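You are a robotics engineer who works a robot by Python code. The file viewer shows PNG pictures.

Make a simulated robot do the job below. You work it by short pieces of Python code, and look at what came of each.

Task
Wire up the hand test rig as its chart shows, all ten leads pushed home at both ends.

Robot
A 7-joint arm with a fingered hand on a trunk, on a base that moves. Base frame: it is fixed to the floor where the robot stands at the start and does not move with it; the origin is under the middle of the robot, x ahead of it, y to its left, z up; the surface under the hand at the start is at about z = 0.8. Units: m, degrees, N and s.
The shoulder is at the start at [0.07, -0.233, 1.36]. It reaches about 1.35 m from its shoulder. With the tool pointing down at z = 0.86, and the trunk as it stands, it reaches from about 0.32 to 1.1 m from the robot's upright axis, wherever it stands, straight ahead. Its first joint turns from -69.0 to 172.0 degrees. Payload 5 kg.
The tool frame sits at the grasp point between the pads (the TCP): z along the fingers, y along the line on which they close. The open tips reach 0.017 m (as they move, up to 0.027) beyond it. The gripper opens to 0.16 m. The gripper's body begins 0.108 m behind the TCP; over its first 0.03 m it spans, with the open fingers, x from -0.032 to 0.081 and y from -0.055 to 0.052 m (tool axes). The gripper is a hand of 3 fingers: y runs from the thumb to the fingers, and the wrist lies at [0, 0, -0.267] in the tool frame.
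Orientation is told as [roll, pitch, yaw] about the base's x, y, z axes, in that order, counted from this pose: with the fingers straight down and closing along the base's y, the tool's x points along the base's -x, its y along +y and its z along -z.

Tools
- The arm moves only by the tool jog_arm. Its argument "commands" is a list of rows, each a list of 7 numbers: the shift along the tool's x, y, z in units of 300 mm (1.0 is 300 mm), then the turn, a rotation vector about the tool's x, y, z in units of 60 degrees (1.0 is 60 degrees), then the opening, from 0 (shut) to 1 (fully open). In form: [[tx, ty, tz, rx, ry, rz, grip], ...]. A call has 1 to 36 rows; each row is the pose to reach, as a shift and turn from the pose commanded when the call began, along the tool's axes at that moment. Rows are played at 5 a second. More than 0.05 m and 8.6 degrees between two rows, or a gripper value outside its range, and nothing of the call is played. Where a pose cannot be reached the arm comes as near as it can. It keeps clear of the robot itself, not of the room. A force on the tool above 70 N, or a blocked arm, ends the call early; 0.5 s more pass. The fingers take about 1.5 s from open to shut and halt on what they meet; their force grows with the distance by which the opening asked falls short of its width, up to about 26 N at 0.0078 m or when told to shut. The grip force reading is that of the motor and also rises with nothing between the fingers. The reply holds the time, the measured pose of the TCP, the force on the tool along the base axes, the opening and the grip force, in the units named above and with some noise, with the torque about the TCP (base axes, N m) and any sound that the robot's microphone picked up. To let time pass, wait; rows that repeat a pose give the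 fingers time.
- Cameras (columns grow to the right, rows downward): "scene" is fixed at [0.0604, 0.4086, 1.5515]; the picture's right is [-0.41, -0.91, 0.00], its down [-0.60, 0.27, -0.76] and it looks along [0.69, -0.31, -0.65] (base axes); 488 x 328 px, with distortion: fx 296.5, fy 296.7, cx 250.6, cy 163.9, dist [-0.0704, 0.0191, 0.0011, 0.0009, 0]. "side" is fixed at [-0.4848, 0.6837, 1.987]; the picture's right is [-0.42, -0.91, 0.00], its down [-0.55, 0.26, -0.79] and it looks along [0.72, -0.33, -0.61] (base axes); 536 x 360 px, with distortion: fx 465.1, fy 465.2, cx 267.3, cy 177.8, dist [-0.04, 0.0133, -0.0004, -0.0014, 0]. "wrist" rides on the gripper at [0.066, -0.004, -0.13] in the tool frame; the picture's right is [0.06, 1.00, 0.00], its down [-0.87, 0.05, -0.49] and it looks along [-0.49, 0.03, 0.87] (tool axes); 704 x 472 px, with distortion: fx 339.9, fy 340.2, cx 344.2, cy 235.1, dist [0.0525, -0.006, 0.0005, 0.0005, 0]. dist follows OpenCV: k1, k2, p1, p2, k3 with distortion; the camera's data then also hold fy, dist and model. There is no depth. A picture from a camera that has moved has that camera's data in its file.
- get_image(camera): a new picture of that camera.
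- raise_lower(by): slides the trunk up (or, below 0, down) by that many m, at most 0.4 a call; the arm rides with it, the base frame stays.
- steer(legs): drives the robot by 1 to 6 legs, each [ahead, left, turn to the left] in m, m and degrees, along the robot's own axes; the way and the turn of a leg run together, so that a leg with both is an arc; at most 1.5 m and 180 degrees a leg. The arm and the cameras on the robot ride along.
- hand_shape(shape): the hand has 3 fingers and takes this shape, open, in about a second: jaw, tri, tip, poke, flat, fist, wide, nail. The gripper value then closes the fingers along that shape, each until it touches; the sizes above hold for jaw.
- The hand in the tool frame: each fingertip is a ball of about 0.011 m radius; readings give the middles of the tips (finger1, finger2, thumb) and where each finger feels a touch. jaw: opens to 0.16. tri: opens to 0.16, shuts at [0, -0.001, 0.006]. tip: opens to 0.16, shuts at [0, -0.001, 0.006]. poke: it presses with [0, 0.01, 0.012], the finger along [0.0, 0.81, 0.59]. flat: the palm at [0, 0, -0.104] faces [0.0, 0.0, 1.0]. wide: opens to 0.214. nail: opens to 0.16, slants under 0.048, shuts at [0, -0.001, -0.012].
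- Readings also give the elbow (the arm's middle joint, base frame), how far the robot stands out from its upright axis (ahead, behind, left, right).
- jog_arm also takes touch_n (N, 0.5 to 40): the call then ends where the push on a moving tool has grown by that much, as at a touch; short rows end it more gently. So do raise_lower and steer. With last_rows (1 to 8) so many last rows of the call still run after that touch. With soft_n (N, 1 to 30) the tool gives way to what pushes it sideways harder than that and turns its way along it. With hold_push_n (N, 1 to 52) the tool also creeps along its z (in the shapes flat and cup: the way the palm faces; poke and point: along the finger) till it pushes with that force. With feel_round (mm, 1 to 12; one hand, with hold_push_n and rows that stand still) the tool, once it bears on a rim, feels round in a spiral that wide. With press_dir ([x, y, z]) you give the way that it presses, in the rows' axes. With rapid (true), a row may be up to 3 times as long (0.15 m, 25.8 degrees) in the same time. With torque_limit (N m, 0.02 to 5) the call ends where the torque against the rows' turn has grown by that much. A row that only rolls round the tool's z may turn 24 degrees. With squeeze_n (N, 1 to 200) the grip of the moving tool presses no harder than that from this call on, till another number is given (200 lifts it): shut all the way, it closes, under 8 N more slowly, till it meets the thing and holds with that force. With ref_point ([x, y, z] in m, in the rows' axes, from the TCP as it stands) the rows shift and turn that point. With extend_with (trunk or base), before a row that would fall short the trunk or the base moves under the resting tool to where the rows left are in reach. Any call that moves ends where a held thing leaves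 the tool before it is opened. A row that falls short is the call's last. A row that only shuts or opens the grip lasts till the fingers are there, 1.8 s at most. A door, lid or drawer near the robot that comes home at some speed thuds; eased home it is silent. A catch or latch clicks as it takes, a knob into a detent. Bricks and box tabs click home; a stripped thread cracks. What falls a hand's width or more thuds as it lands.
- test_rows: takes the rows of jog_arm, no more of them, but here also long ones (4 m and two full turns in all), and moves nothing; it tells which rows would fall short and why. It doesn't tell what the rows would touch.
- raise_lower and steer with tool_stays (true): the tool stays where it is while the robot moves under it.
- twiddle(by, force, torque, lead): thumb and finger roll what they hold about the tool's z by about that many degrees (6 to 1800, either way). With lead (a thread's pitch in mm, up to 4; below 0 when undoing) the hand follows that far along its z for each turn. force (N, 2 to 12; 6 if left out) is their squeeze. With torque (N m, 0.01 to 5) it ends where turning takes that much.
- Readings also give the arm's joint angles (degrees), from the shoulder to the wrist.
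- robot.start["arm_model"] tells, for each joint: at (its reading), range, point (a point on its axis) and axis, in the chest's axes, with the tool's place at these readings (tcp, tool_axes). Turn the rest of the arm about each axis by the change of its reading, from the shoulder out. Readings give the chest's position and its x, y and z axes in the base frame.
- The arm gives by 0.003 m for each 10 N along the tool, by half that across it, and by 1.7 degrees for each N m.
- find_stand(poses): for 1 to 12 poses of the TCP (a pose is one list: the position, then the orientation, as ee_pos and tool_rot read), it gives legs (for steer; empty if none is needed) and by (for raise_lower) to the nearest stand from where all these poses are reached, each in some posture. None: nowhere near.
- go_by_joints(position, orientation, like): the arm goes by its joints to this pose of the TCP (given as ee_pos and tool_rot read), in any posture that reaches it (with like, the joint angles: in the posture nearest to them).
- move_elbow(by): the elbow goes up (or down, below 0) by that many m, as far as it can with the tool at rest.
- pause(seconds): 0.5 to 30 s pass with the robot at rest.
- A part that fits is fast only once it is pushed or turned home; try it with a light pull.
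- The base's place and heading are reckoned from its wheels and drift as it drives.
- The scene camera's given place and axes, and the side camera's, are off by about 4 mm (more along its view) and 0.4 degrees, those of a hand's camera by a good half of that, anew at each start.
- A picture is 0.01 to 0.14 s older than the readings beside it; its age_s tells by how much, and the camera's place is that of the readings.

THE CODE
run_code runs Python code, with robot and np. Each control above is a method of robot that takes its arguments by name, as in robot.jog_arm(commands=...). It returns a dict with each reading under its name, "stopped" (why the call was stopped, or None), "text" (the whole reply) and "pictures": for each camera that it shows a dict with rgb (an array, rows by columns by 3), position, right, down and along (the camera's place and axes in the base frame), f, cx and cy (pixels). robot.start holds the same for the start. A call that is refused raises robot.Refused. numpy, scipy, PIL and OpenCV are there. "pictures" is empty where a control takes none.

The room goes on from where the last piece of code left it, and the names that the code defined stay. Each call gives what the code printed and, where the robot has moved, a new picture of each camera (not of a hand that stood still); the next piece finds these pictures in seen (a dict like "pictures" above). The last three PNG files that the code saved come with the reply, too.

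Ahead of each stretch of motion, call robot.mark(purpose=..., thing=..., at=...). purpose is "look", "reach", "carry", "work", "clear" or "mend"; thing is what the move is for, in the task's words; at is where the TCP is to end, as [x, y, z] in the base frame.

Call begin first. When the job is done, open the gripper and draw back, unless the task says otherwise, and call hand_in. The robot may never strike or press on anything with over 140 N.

Request:
begin()

```text
The code runs in /workdir/runs/start0.
time_s: 0.0
ee_pos: [0.6365, -0.2762, 1.0853]
tool_rot: [0.0, 0.2, 0.0]
ft_force: [0.0, 0.0, -1.2]
torque: [0.02, 0.02, 0.03]
finger_gap: 0.1599
grasp_force: 0.0
shape: jaw
fingertips: [[0.0151, 0.091, 0.0062], [-0.0141, 0.0896, 0.0076], [0.0001, -0.0923, 0.0054]]
joint angles: [110.8, 50.8, -105.5, 122.6, -83.8, 11.1, 70.7]
elbow: [0.4315, -0.6444, 1.4864]
trunk travel left (down, up): [-0.75, 0.19]
robot x, y, heading: [-0.0008, 0.0001, -0.0]
stands out: [0.692, 0.28, 0.28, 0.74]
chest position: [0.005, -0.0058, 1.3606]
chest axes: [[1.0, 0.0, -0.004], [0.0, 1.0, 0.0045], [0.004, -0.0045, 1.0]]
at 0 s; pictures: scene, wrist, side
```

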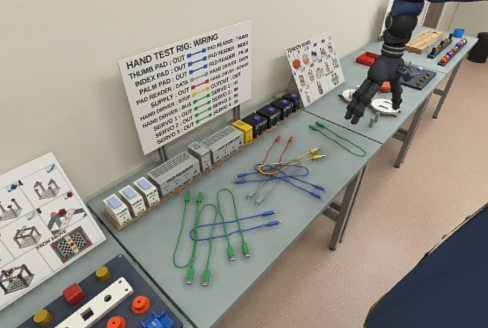

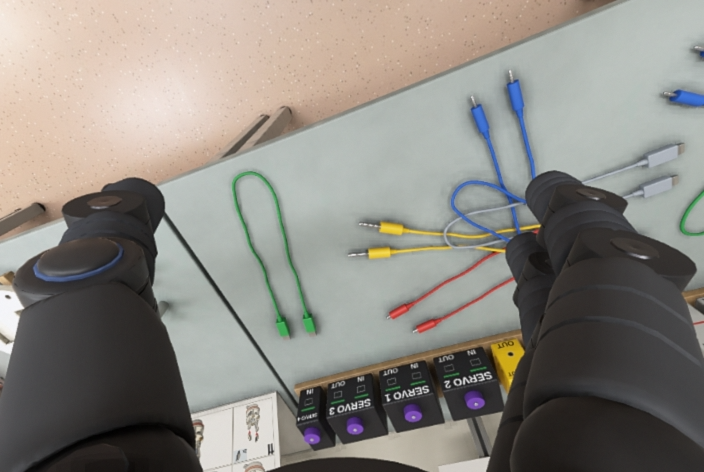

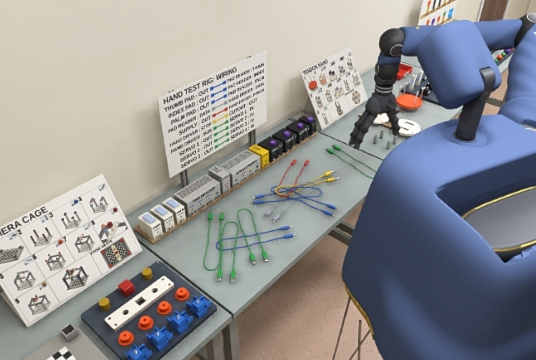

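```python
import cv2, numpy as np, os
from PIL import Image
print(robot.start.keys())
for k,v in robot.start.items():
    if k not in('pictures','text'): print(k,v)
for c,p in robot.start['pictures'].items():
    print(c,{k:v for k,v in p.items() if k!='rgb'})
def crop(img,box,s,name):
    x0,y0,x1,y1=box
    im=Image.fromarray(img[y0:y1,x0:x1]).resize(((x1-x0)*s,(y1-y0)*s),Image.LANCZOS); im.save(name)
P=robot.start['pictures']
crop(P['scene']['rgb'],(100,10,320,180),6,'a.png')
crop(P['side']['rgb'],(130,40,350,250),6,'b.png')
crop(P['scene']['rgb'],(90,90,390,310),5,'c.png')
print(os.listdir('.'))
```

```text
dict_keys(['stopped', 'text', 'time_s', 'ee_pos', 'tool_rot', 'ft_force', 'torque', 'finger_gap', 'grasp_force', 'shape', 'fingertips', 'joint angles', 'elbow', 'trunk travel left (down, up)', 'robot x, y, heading', 'stands out', 'chest position', 'chest axes', 'pictures', 'arm_model'])
stopped None
time_s 0.0
ee_pos [0.6365, -0.2762, 1.0853]
tool_rot [0.0, 0.2, 0.0]
ft_force [0.0, 0.0, -1.2]
torque [0.02, 0.02, 0.03]
finger_gap 0.1599
grasp_force 0.0
shape jaw
fingertips [[0.0151, 0.091, 0.0062], [-0.0141, 0.0896, 0.0076], [0.0001, -0.0923, 0.0054]]
joint angles [110.8, 50.8, -105.5, 122.6, -83.8, 11.1, 70.7]
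elbow [0.4315, -0.6444, 1.4864]
trunk travel left (down, up) [-0.75, 0.19]
robot x, y, heading [-0.0008, 0.0001, -0.0]
stands out [0.692, 0.28, 0.28, 0.74]
chest position [0.005, -0.0058, 1.3606]
chest axes [[1.0, 0.0, -0.004], [0.0, 1.0, 0.0045], [0.004, -0.0045, 1.0]]
arm_model {'at': [110.75, 50.79, -105.49, 122.6, -83.81, 11.11, 70.66], 'range': [[-66.0, 170.0], [-23.0, 147.0], [-147.0, 147.0], [2.0, 144.0], [-84.0, 84.0], [-115.0, 115.0], [-172.0, 172.0]], 'point': [[0.0645, -0.1392, 0.0014], [0.0645, -0.2271, 0.0018], [0.164, -0.3575, 0.0406], [0.4259, -0.6387, 0.1315], [0.6092, -0.2564, 0.092], [0.627, -0.2631, -0.0003], [0.6274, -0.2636, -0.0553]], 'axis': [[0.0, -1.0, 0.0045], [0.3581, -0.0042, -0.9337], [0.5902, -0.7738, 0.2298], [-0.1518, 0.1732, 0.9731], [0.9244, -0.3237, 0.2018], [0.3316, 0.9434, -0.0055], [0.007, -0.0082, -0.9999]], 'slides': [False, False, False, False, False, False, False], 'tcp': [0.6288, -0.2653, -0.267], 'tool_axes': [[-1.0, 0.0004, -0.007], [0.0005, 1.0, -0.0082], [0.007, -0.0082, -0.9999]]}
scene {'position': array([0.0604, 0.4086, 1.5515]), 'right': array([-0.4131, -0.9107,  0.    ]), 'down': array([-0.5951,  0.27  , -0.7569]), 'along': array([ 0.6893, -0.3127, -0.6535]), 'f': 296.5, 'cx': 250.6, 'cy': 163.9, 'fy': 296.7, 'dist': array([-0.0704,  0.0191,  0.0011,  0.0009,  0.    ]), 'model': 'radial', 'age_s': 0.055}
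wrist {'position': array([ 0.5723, -0.2799,  1.2167]), 'right': array([-6.200e-02,  9.981e-01,  8.000e-04]), 'down': array([0.8695, 0.0537, 0.491 ]), 'along': array([ 0.49  ,  0.0311, -0.8712]), 'f': 339.9, 'cx': 344.2, 'cy': 235.1, 'fy': 340.2, 'dist': array([ 0.0525, -0.006 ,  0.0005,  0.0005,  0.    ]), 'model': 'radial', 'age_s': 0.051}
side {'position': array([-0.4848,  0.6837,  1.987 ]), 'right': array([-0.4207, -0.9072,  0.    ]), 'down': array([-0.5516,  0.2558, -0.7939]), 'along': array([ 0.7202, -0.334 , -0.6081]), 'f': 465.1, 'cx': 267.3, 'cy': 177.8, 'fy': 465.2, 'dist': array([-0.04  ,  0.0133, -0.0004, -0.0014,  0.    ]), 'model': 'radial', 'age_s': 0.037}
['now.json', '.link', '.new', 'a.png', '.mark', 'c.png', '.shown', 'printed.txt', 'pics', 'b.png']
at 0 s; pictures: a.png, b.png, c.png
```

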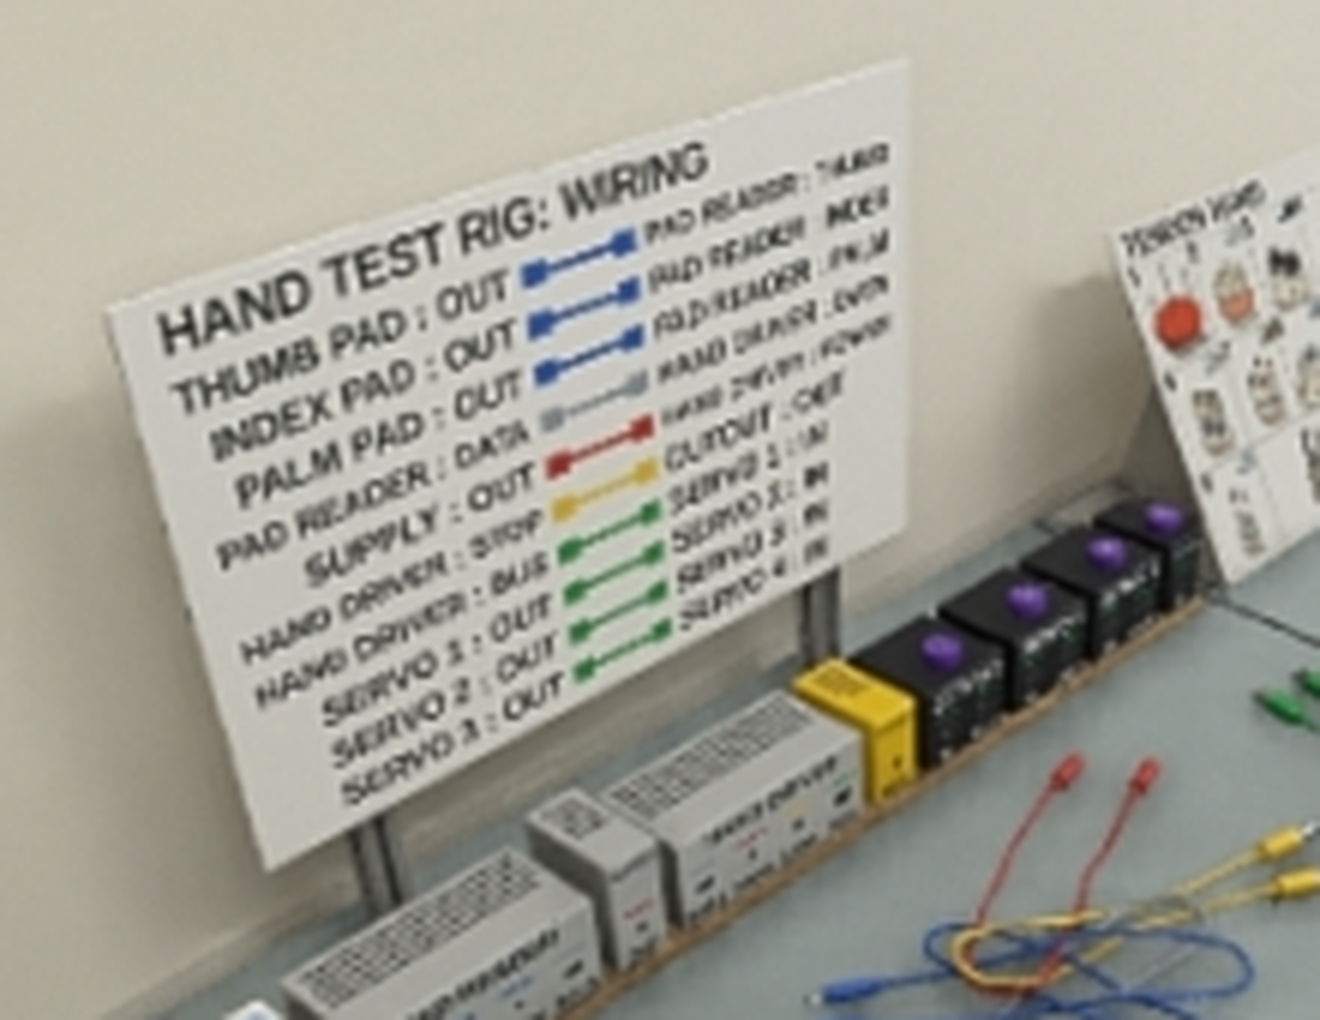

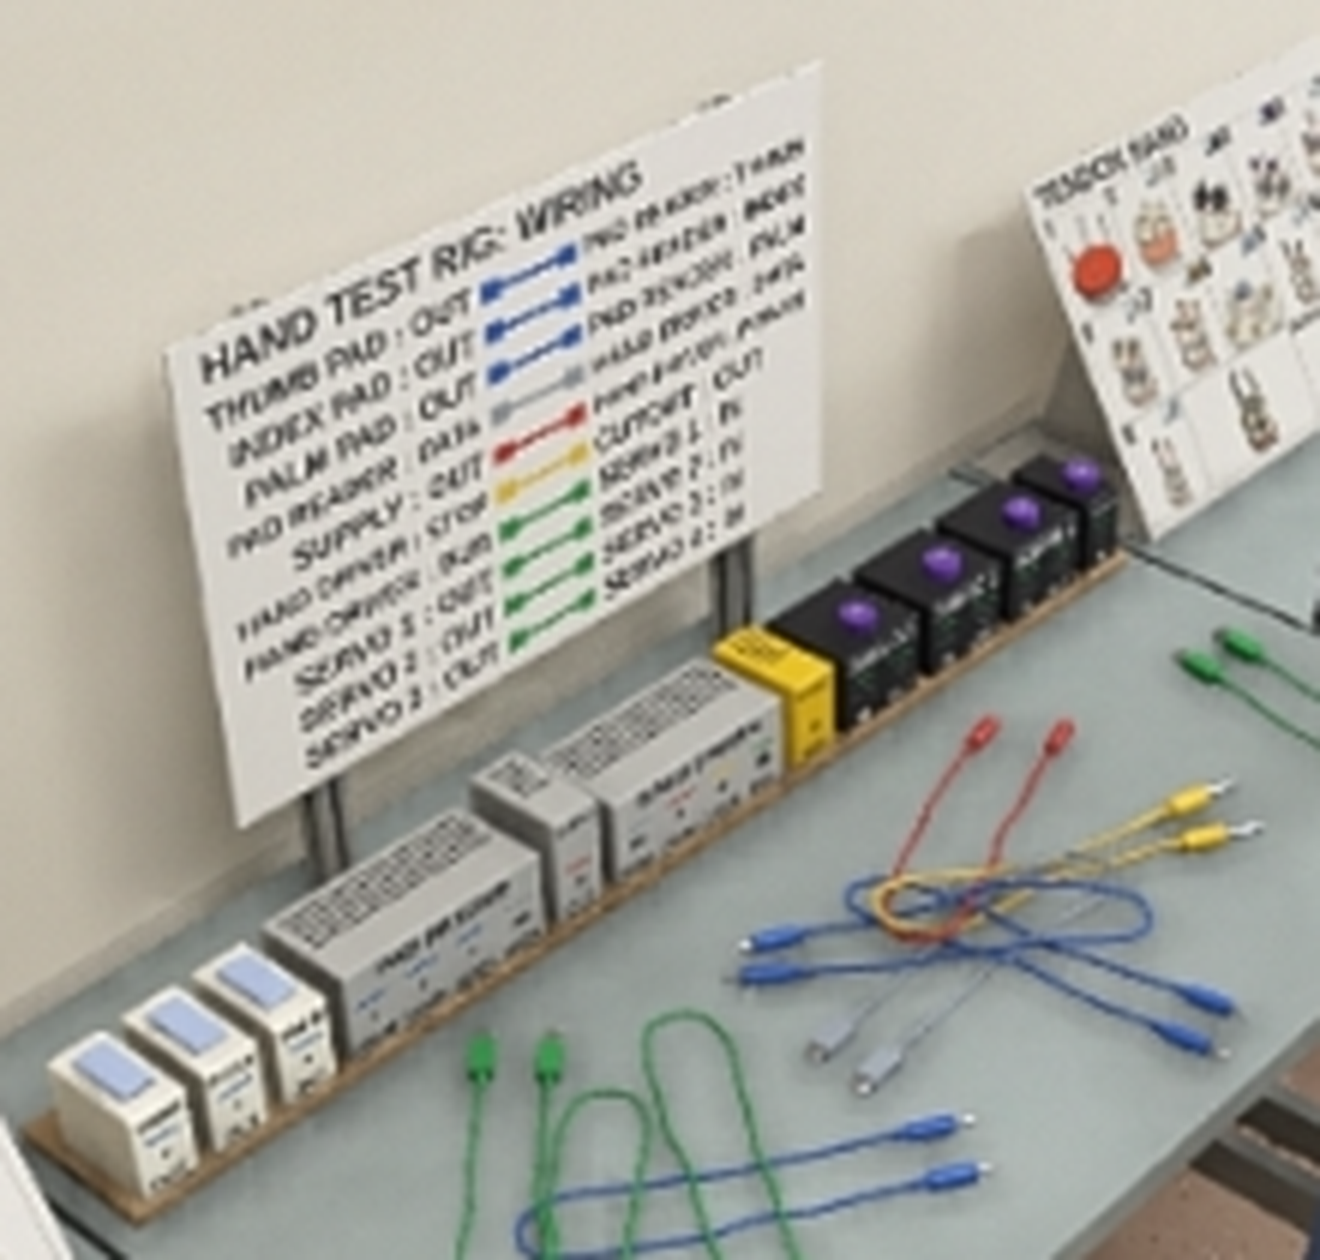

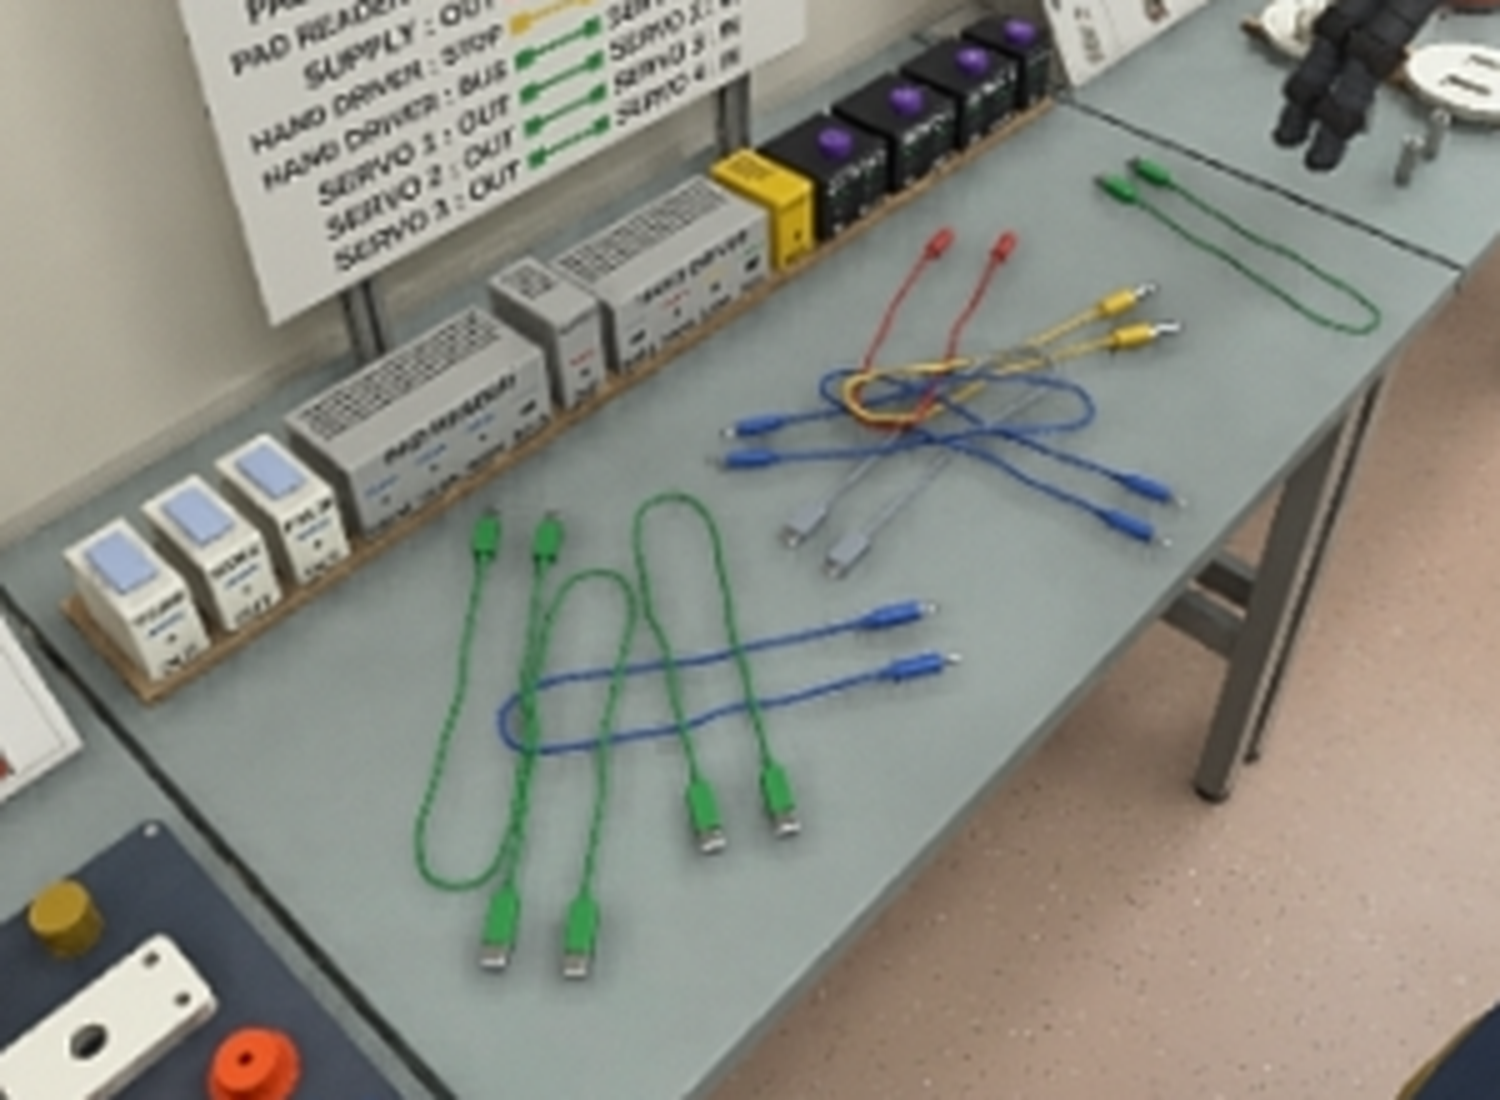

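```python
lib = r'''
import cv2, numpy as np
from PIL import Image
from scipy.spatial.transform import Rotation as Rot
def Kof(p): return np.array([[p['f'],0,p['cx']],[0,p.get('fy',p['f']),p['cy']],[0,0,1.]])
def Rof(p):
    M=np.array([p['right'],p['down'],p['along']],float)
    u,s,vt=np.linalg.svd(M); return u@vt
def proj(p,X):
    X=np.asarray(X,float); sh=X.shape[:-1]; X=X.reshape(-1,3)
    c=(X-np.array(p['position']))@Rof(p).T
    z=np.maximum(c[:,2],1e-6)
    x=c[:,0]/z;y=c[:,1]/z
    k1,k2,p1,p2,k3=p['dist']; r2=np.minimum(x*x+y*y,4.0)
    d=1+k1*r2+k2*r2**2+k3*r2**3
    xd=x*d+2*p1*x*y+p2*(r2+2*x*x); yd=y*d+p1*(r2+2*y*y)+2*p2*x*y
    uv=np.stack([p['f']*xd+p['cx'],p.get('fy',p['f'])*yd+p['cy']],-1)
    uv[c[:,2]<=1e-3]=-1e4
    return uv.reshape(sh+(2,))
def ray(p,uv):
    uv=np.asarray(uv,float); sh=uv.shape[:-1]
    n=cv2.undistortPointsIter(uv.reshape(-1,1,2),Kof(p),np.array(p['dist'],float),None,None,(3,50,1e-9)).reshape(-1,2)
    d=np.c_[n,np.ones(len(n))]@Rof(p)
    d/=np.linalg.norm(d,axis=1)[:,None]
    return d.reshape(sh+(3,))
def onz(p,uv,z):
    d=ray(p,uv); o=np.array(p['position'])
    t=(z-o[2])/d[...,2]
    return o+d*t[...,None]
def onplane(p,uv,P0,n):
    d=ray(p,uv); o=np.array(p['position'])
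    t=((np.array(P0)-o)@n)/(d@n)
    return o+d*t[...,None]
def tri(obs):
    A=np.zeros((3,3));b=np.zeros(3)
    for p,uv in obs:
        d=ray(p,uv);M=np.eye(3)-np.outer(d,d);A+=M;b+=M@np.array(p['position'])
    X=np.linalg.solve(A,b)
    return X,[np.round(proj(p,X)-np.array(uv),2) for p,uv in obs]
def crop(img,box,s,name=None,grid=0):
    x0,y0,x1,y1=box
    im=cv2.resize(np.ascontiguousarray(img[y0:y1,x0:x1]),None,fx=s,fy=s,interpolation=cv2.INTER_CUBIC)
    im=np.clip(im,0,255).astype(np.uint8)
    if grid:
        for x in range((x0//grid+1)*grid,x1,grid):
            X=int((x-x0+.5)*s); cv2.line(im,(X,0),(X,10),(255,0,255),1); cv2.putText(im,str(x),(X-12,22),0,0.4,(255,0,255),1)
        for y in range((y0//grid+1)*grid,y1,grid):
            Y=int((y-y0+.5)*s); cv2.line(im,(0,Y),(10,Y),(255,0,255),1); cv2.putText(im,str(y),(12,Y+4),0,0.4,(255,0,255),1)
        for x in range((x0//grid+1)*grid,x1,grid):
            for y in range((y0//grid+1)*grid,y1,grid):
                cv2.circle(im,(int((x-x0+.5)*s),int((y-y0+.5)*s)),1,(255,0,255),-1)
    if name: Image.fromarray(im).save(name)
    return im
def warp(p,O,ex,ey,w,h,res):
    # picture of the plane O+i*res*ex+j*res*ey
    i,j=np.meshgrid(np.arange(w),np.arange(h))
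    X=np.array(O)+i[...,None]*res*np.array(ex)+j[...,None]*res*np.array(ey)
    uv=proj(p,X).astype(np.float32)
    return np.clip(cv2.remap(np.ascontiguousarray(p['rgb']).astype(np.float32),uv[...,0],uv[...,1],cv2.INTER_CUBIC),0,255).astype(np.uint8)
def save(im,name): Image.fromarray(np.clip(im,0,255).astype(np.uint8)).save(name)
'''
open('lib.py','w').write(lib); exec(lib)
def grab(c,n=1):
    ims=[]
    for i in range(n):
        r=robot.get_image(camera=c); p=r['pictures'][c]; ims.append(p['rgb'].astype(np.float32))
    p=dict(p); p['rgb']=np.mean(ims,0); return p
S0={c:grab(c,4) for c in('scene','side','wrist')}
r=robot.get_image(camera='wrist'); print(r.keys(), r['text'])
for c,n in (('scene','a.png'),('side','b.png'),('wrist','c.png')):
    im=warp(S0[c],(1.3,0.7,0.8),(0,-1,0),(-1,0,0),1400,1100,0.001)
    for k in range(0,1400,100): cv2.putText(im,'%.1f'%(0.7-k/1000),(k,15),0,0.5,(255,0,255),1); cv2.line(im,(k,0),(k,8),(255,0,255))
    for k in range(0,1100,100): cv2.putText(im,'%.1f'%(1.3-k/1000),(10,k),0,0.5,(255,0,255),1); cv2.line(im,(0,k),(8,k),(255,0,255))
    save(im,n)
```

```text
dict_keys(['stopped', 'text', 'taken', 'pictures']) taken
at 0 s; pictures: a.png, b.png, c.png
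```

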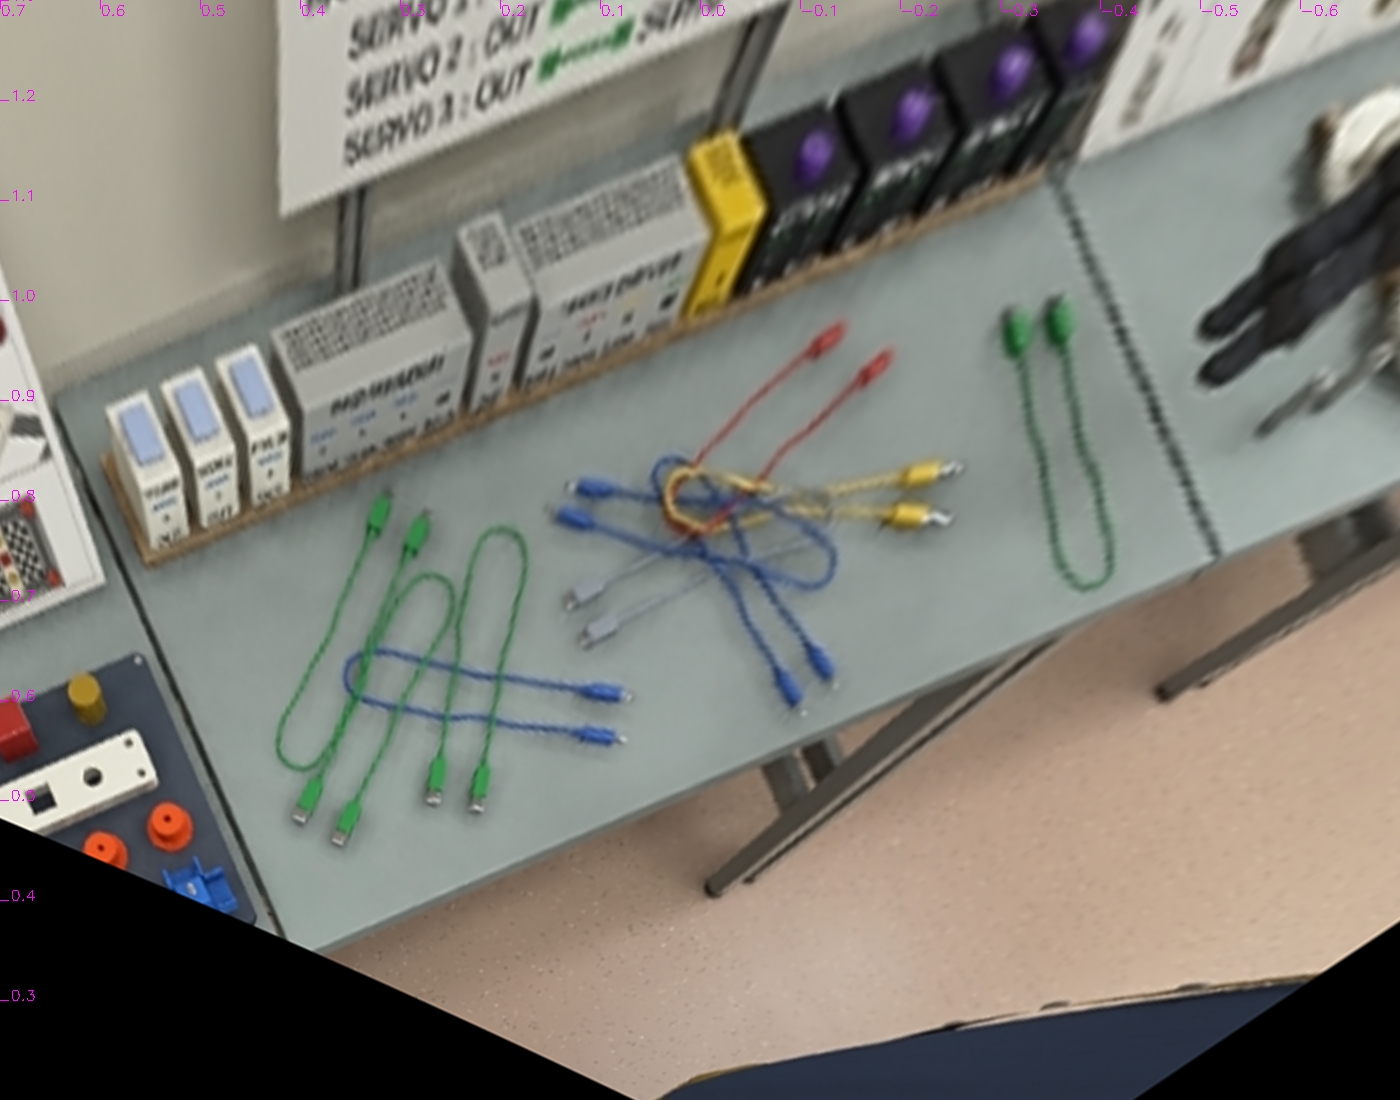

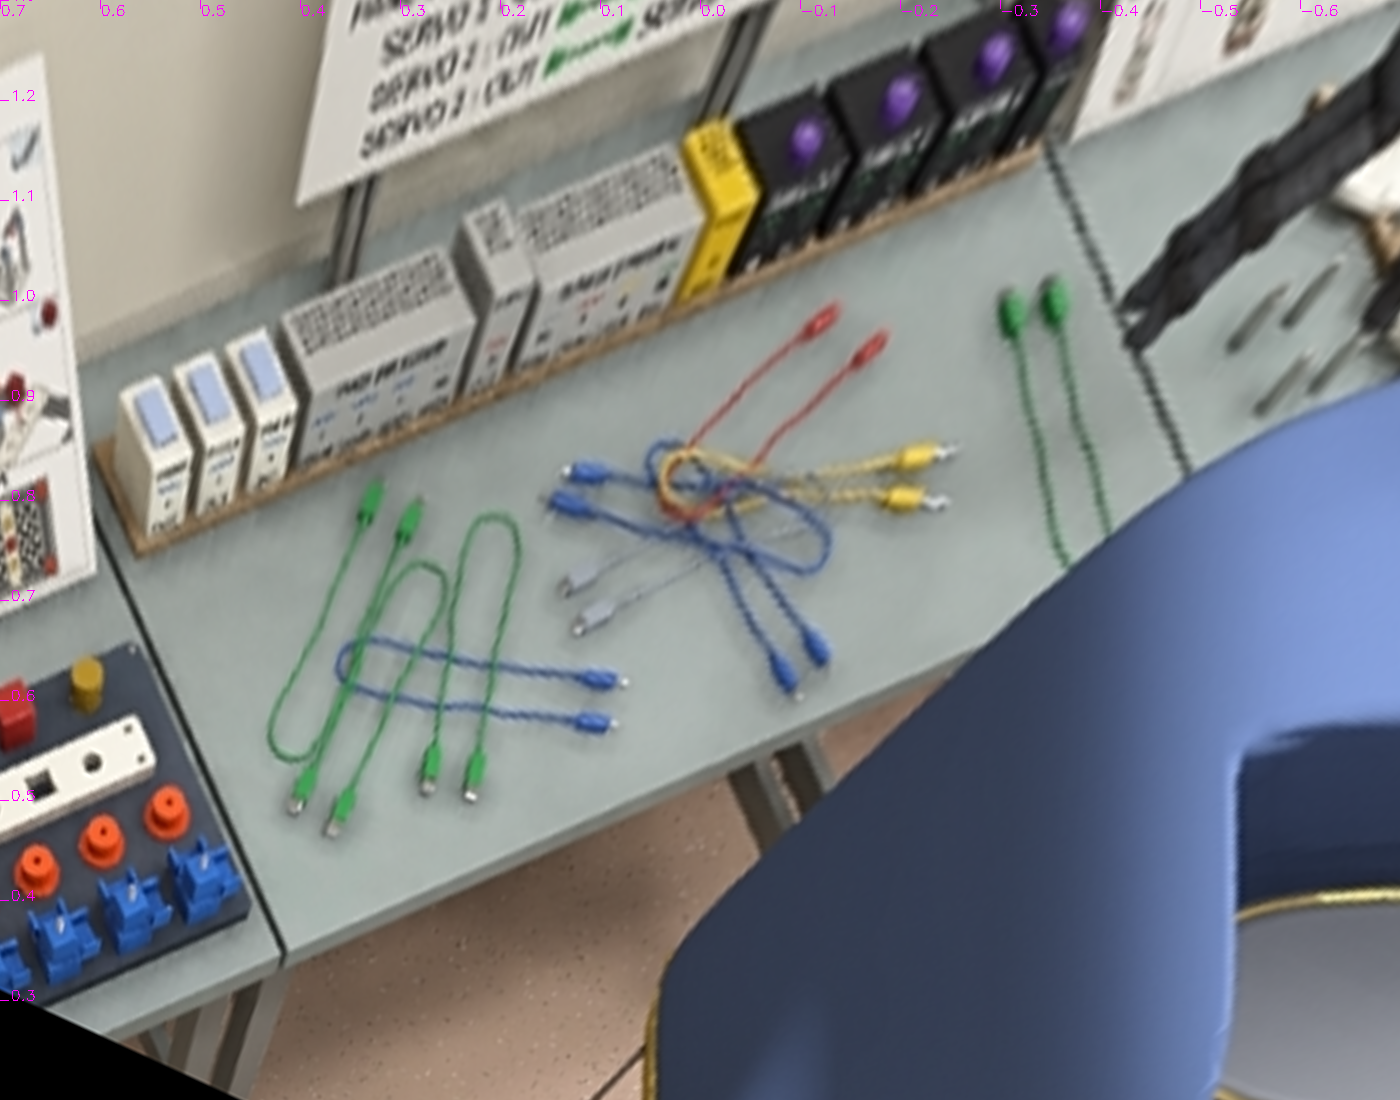

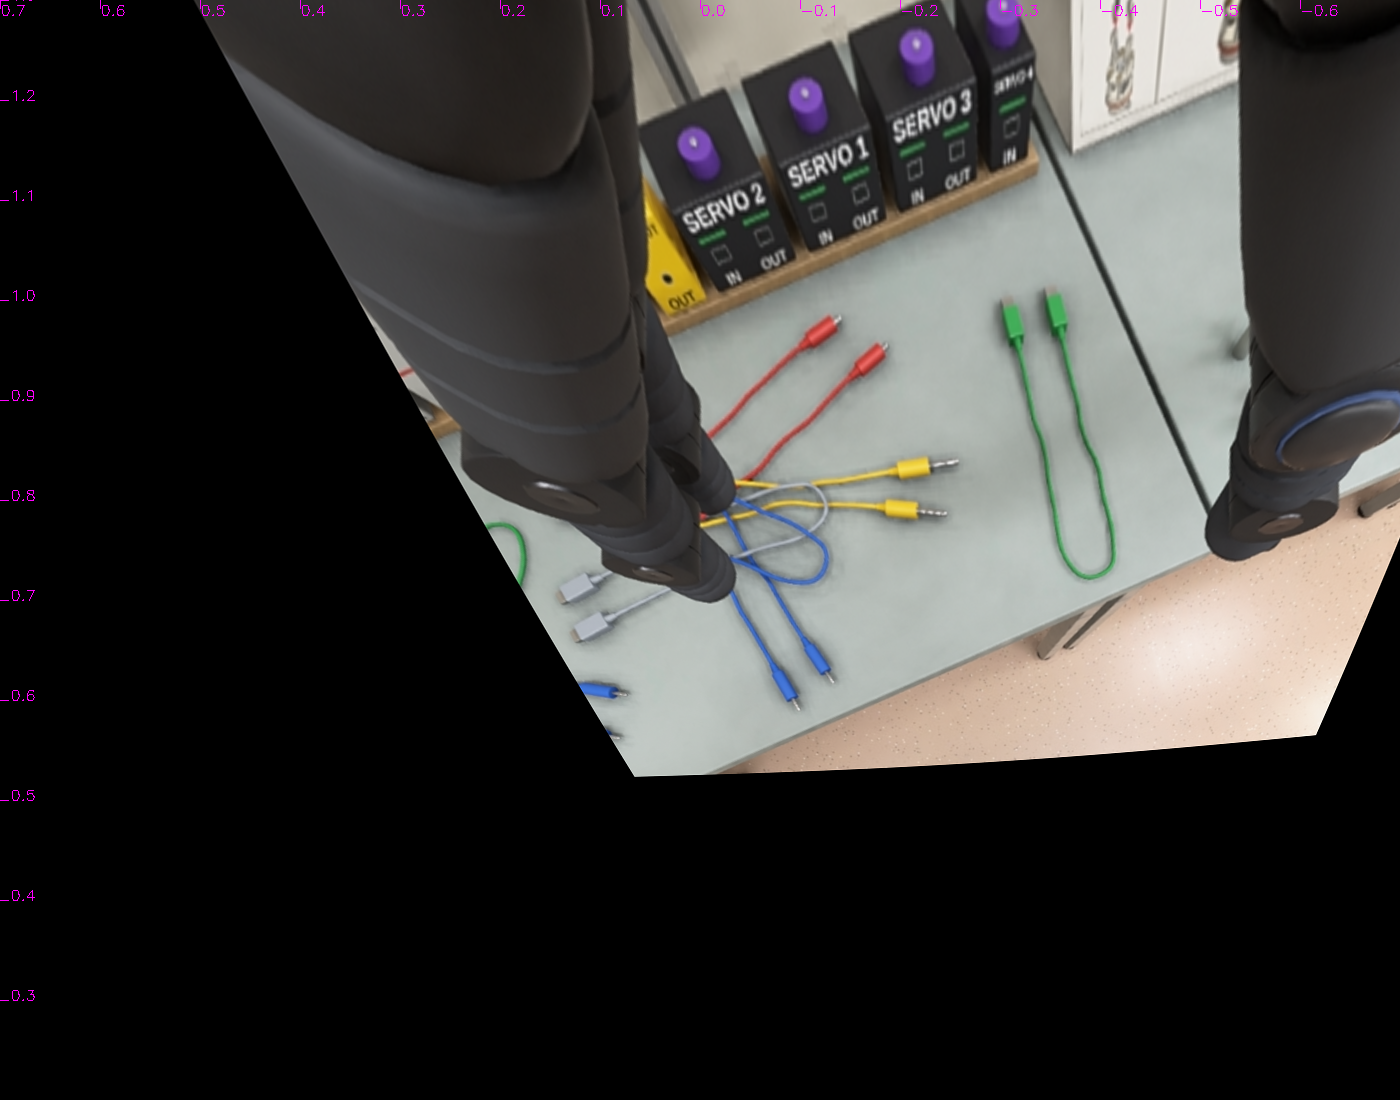

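```python
th=np.radians(23.6)
U=np.array([np.cos(th),np.sin(th),0]);V=np.array([-np.sin(th),np.cos(th),0]);Z=np.array([0,0,1.])
S0={c:grab(c,12) for c in('scene','side','wrist')}
def rig(u,v,z): return u*U+v*V+z*Z
ims=[]
for c in ('scene','side','wrist'):
    ims.append(warp(S0[c],rig(0.905,0.25,0.91),-V,-Z,1500,330,0.00036))
save(np.vstack(ims),'a.png')
ims=[]
for c in ('scene','side','wrist'):
    ims.append(warp(S0[c],rig(0.905,-0.27,0.91),-V,-Z,1500,330,0.00036))
save(np.vstack(ims),'b.png')
ims=[]
for c in ('scene','side'):
    ims.append(warp(S0[c],rig(1.04,0.05,1.33),-V,-Z,1300,800,0.0005))
save(np.vstack(ims),'c.png')
```

```text
at 0 s; pictures: a.png, b.png, c.png
```

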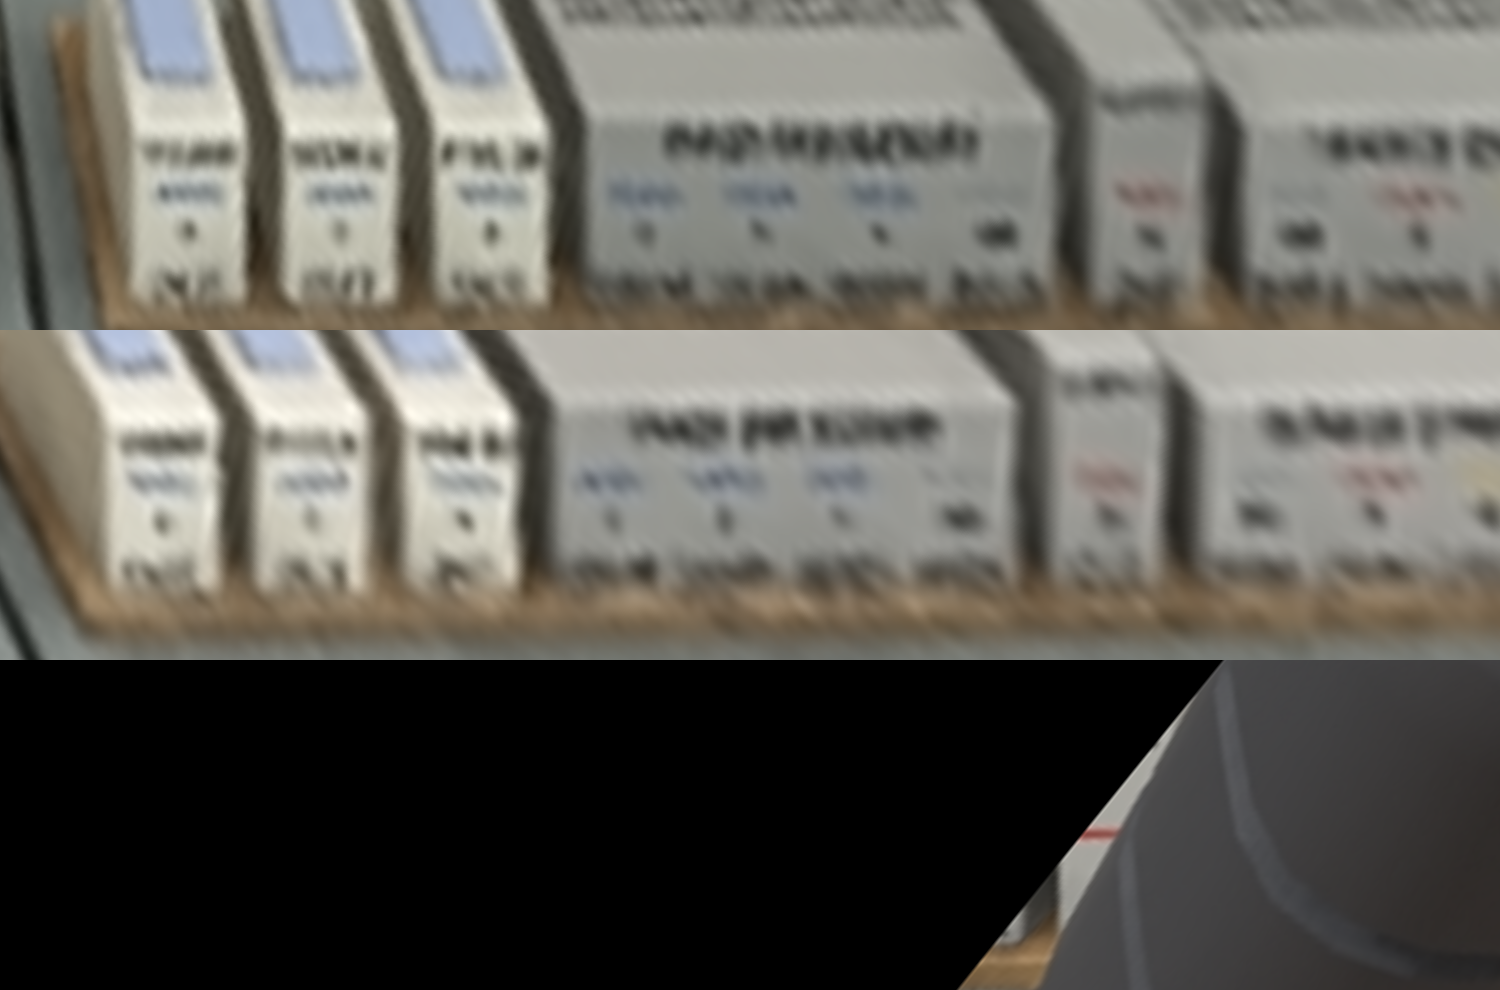

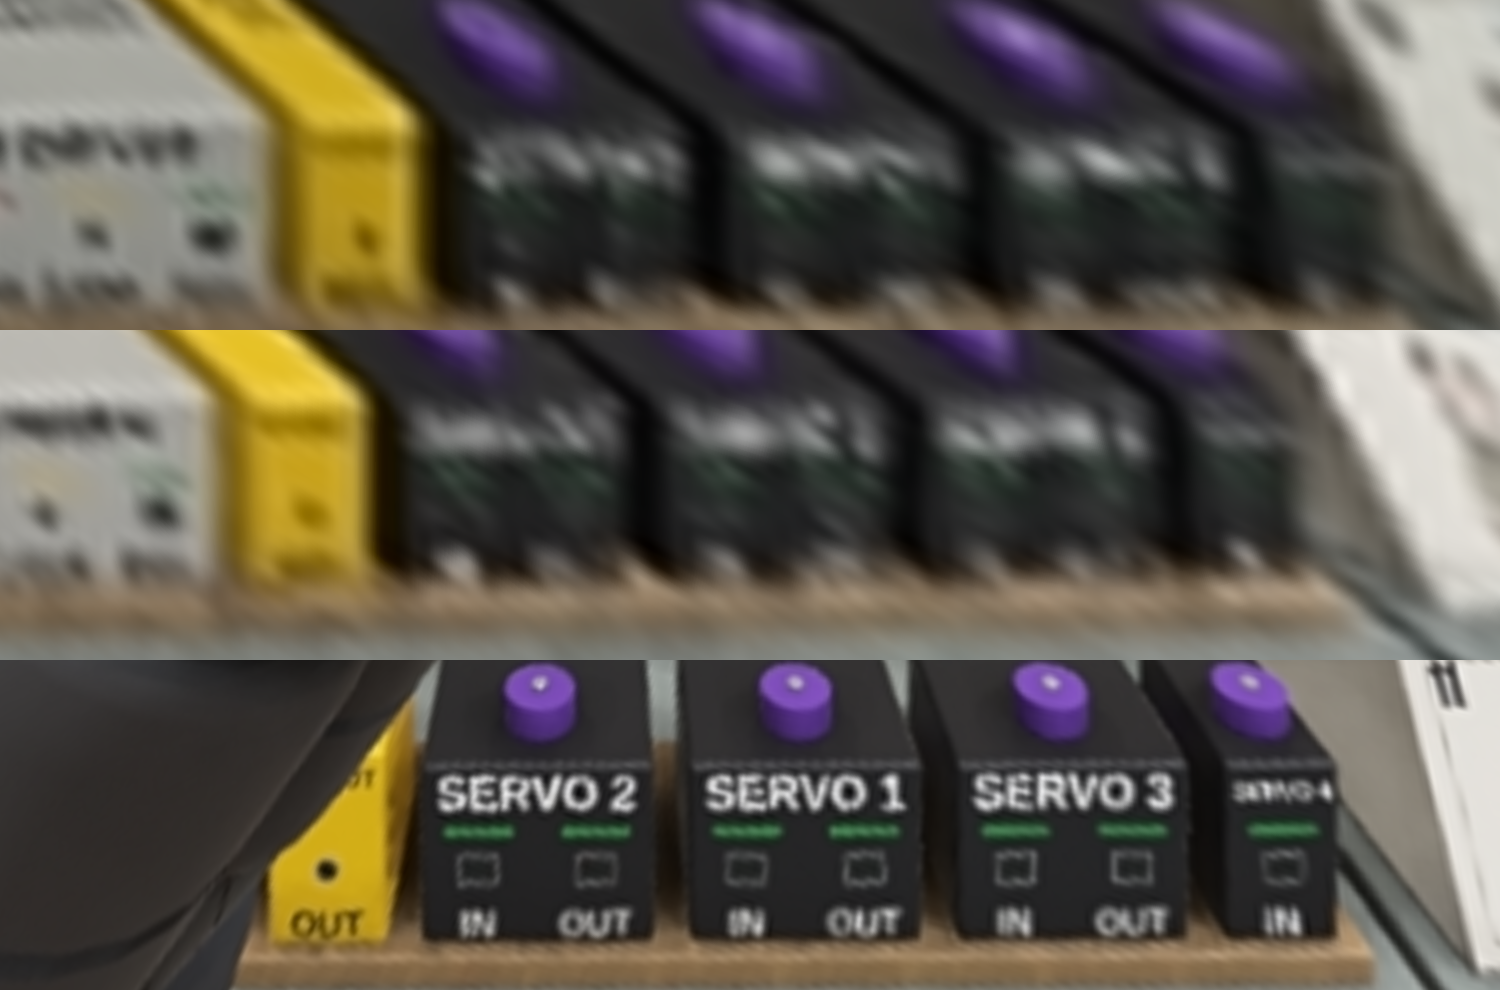

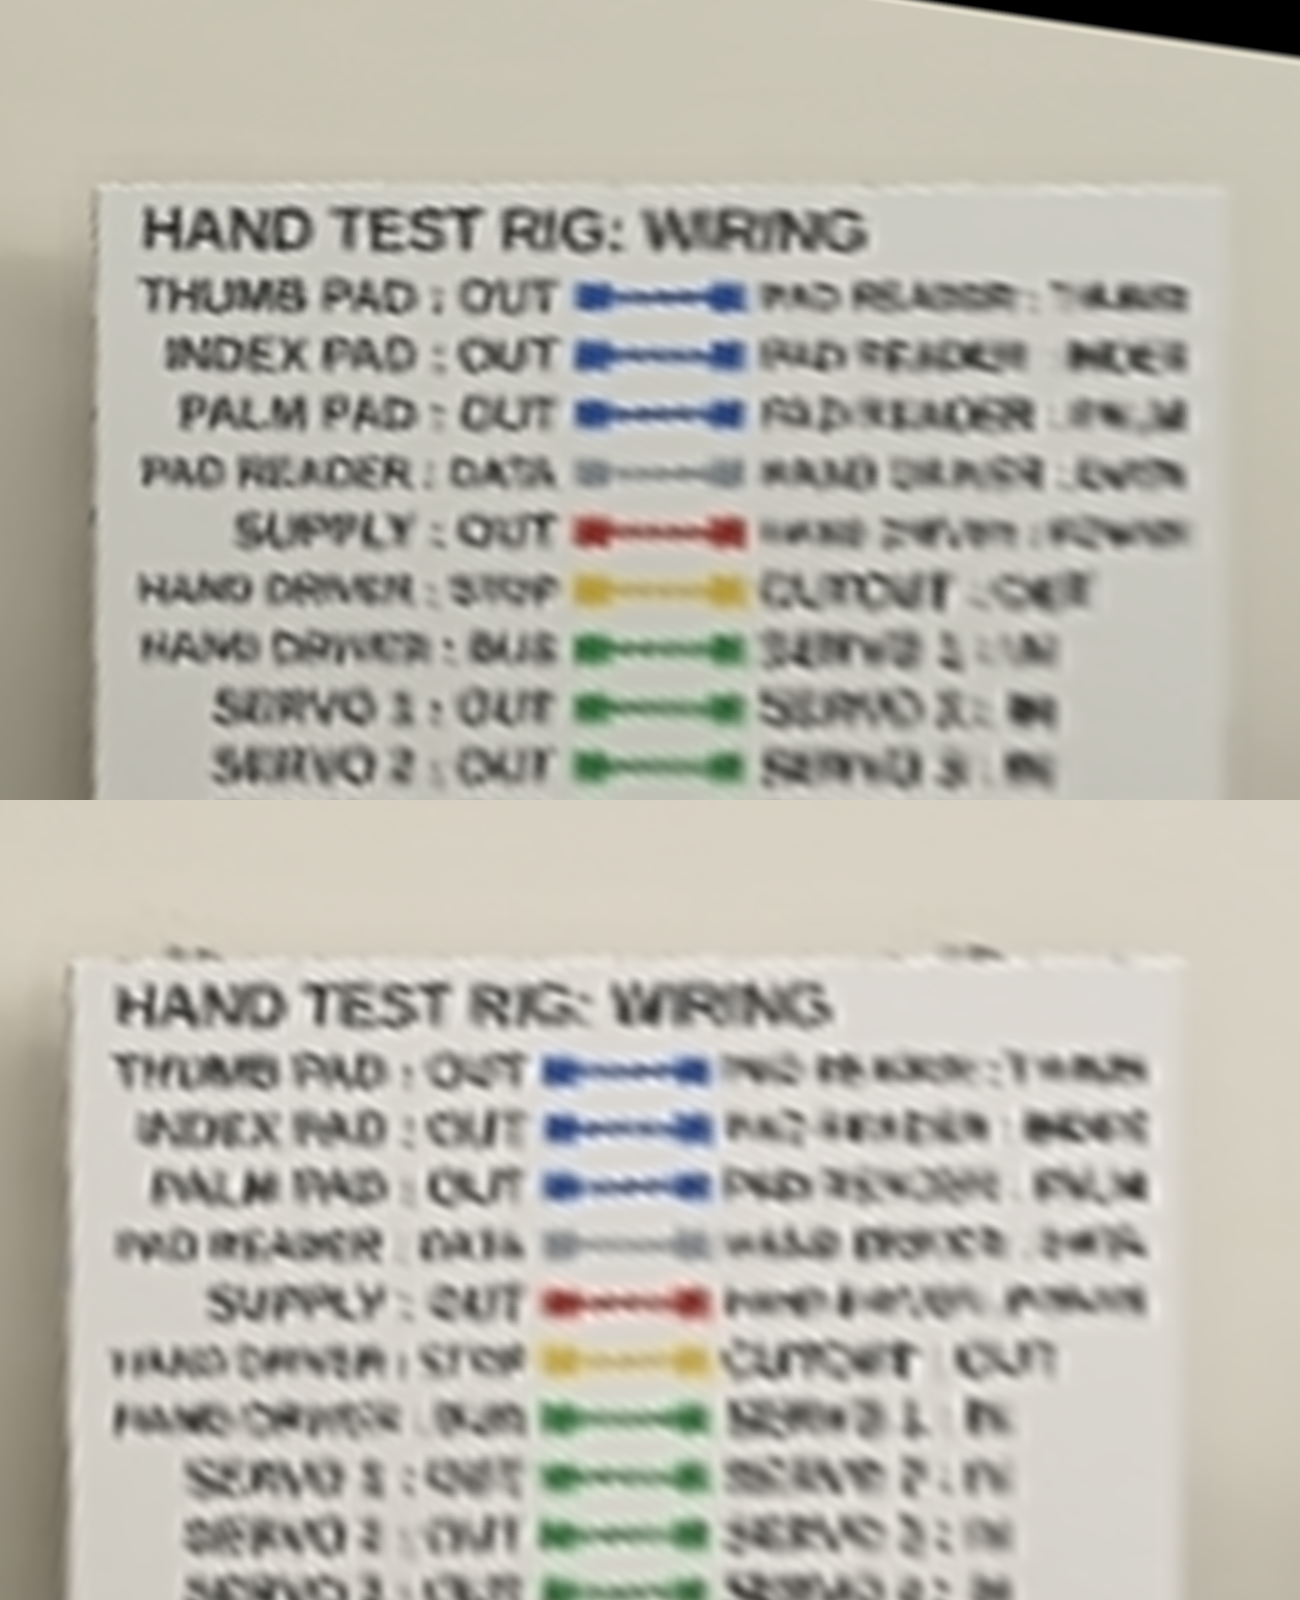

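```python
crop(S0['wrist']['rgb'],(335,60,704,345),4,'a.png',20)
crop(S0['scene']['rgb'],(225,125,335,210),13,'b.png')
crop(S0['scene']['rgb'],(165,185,290,292),11,'c.png')
```

```text
at 0 s; pictures: a.png, b.png, c.png
```

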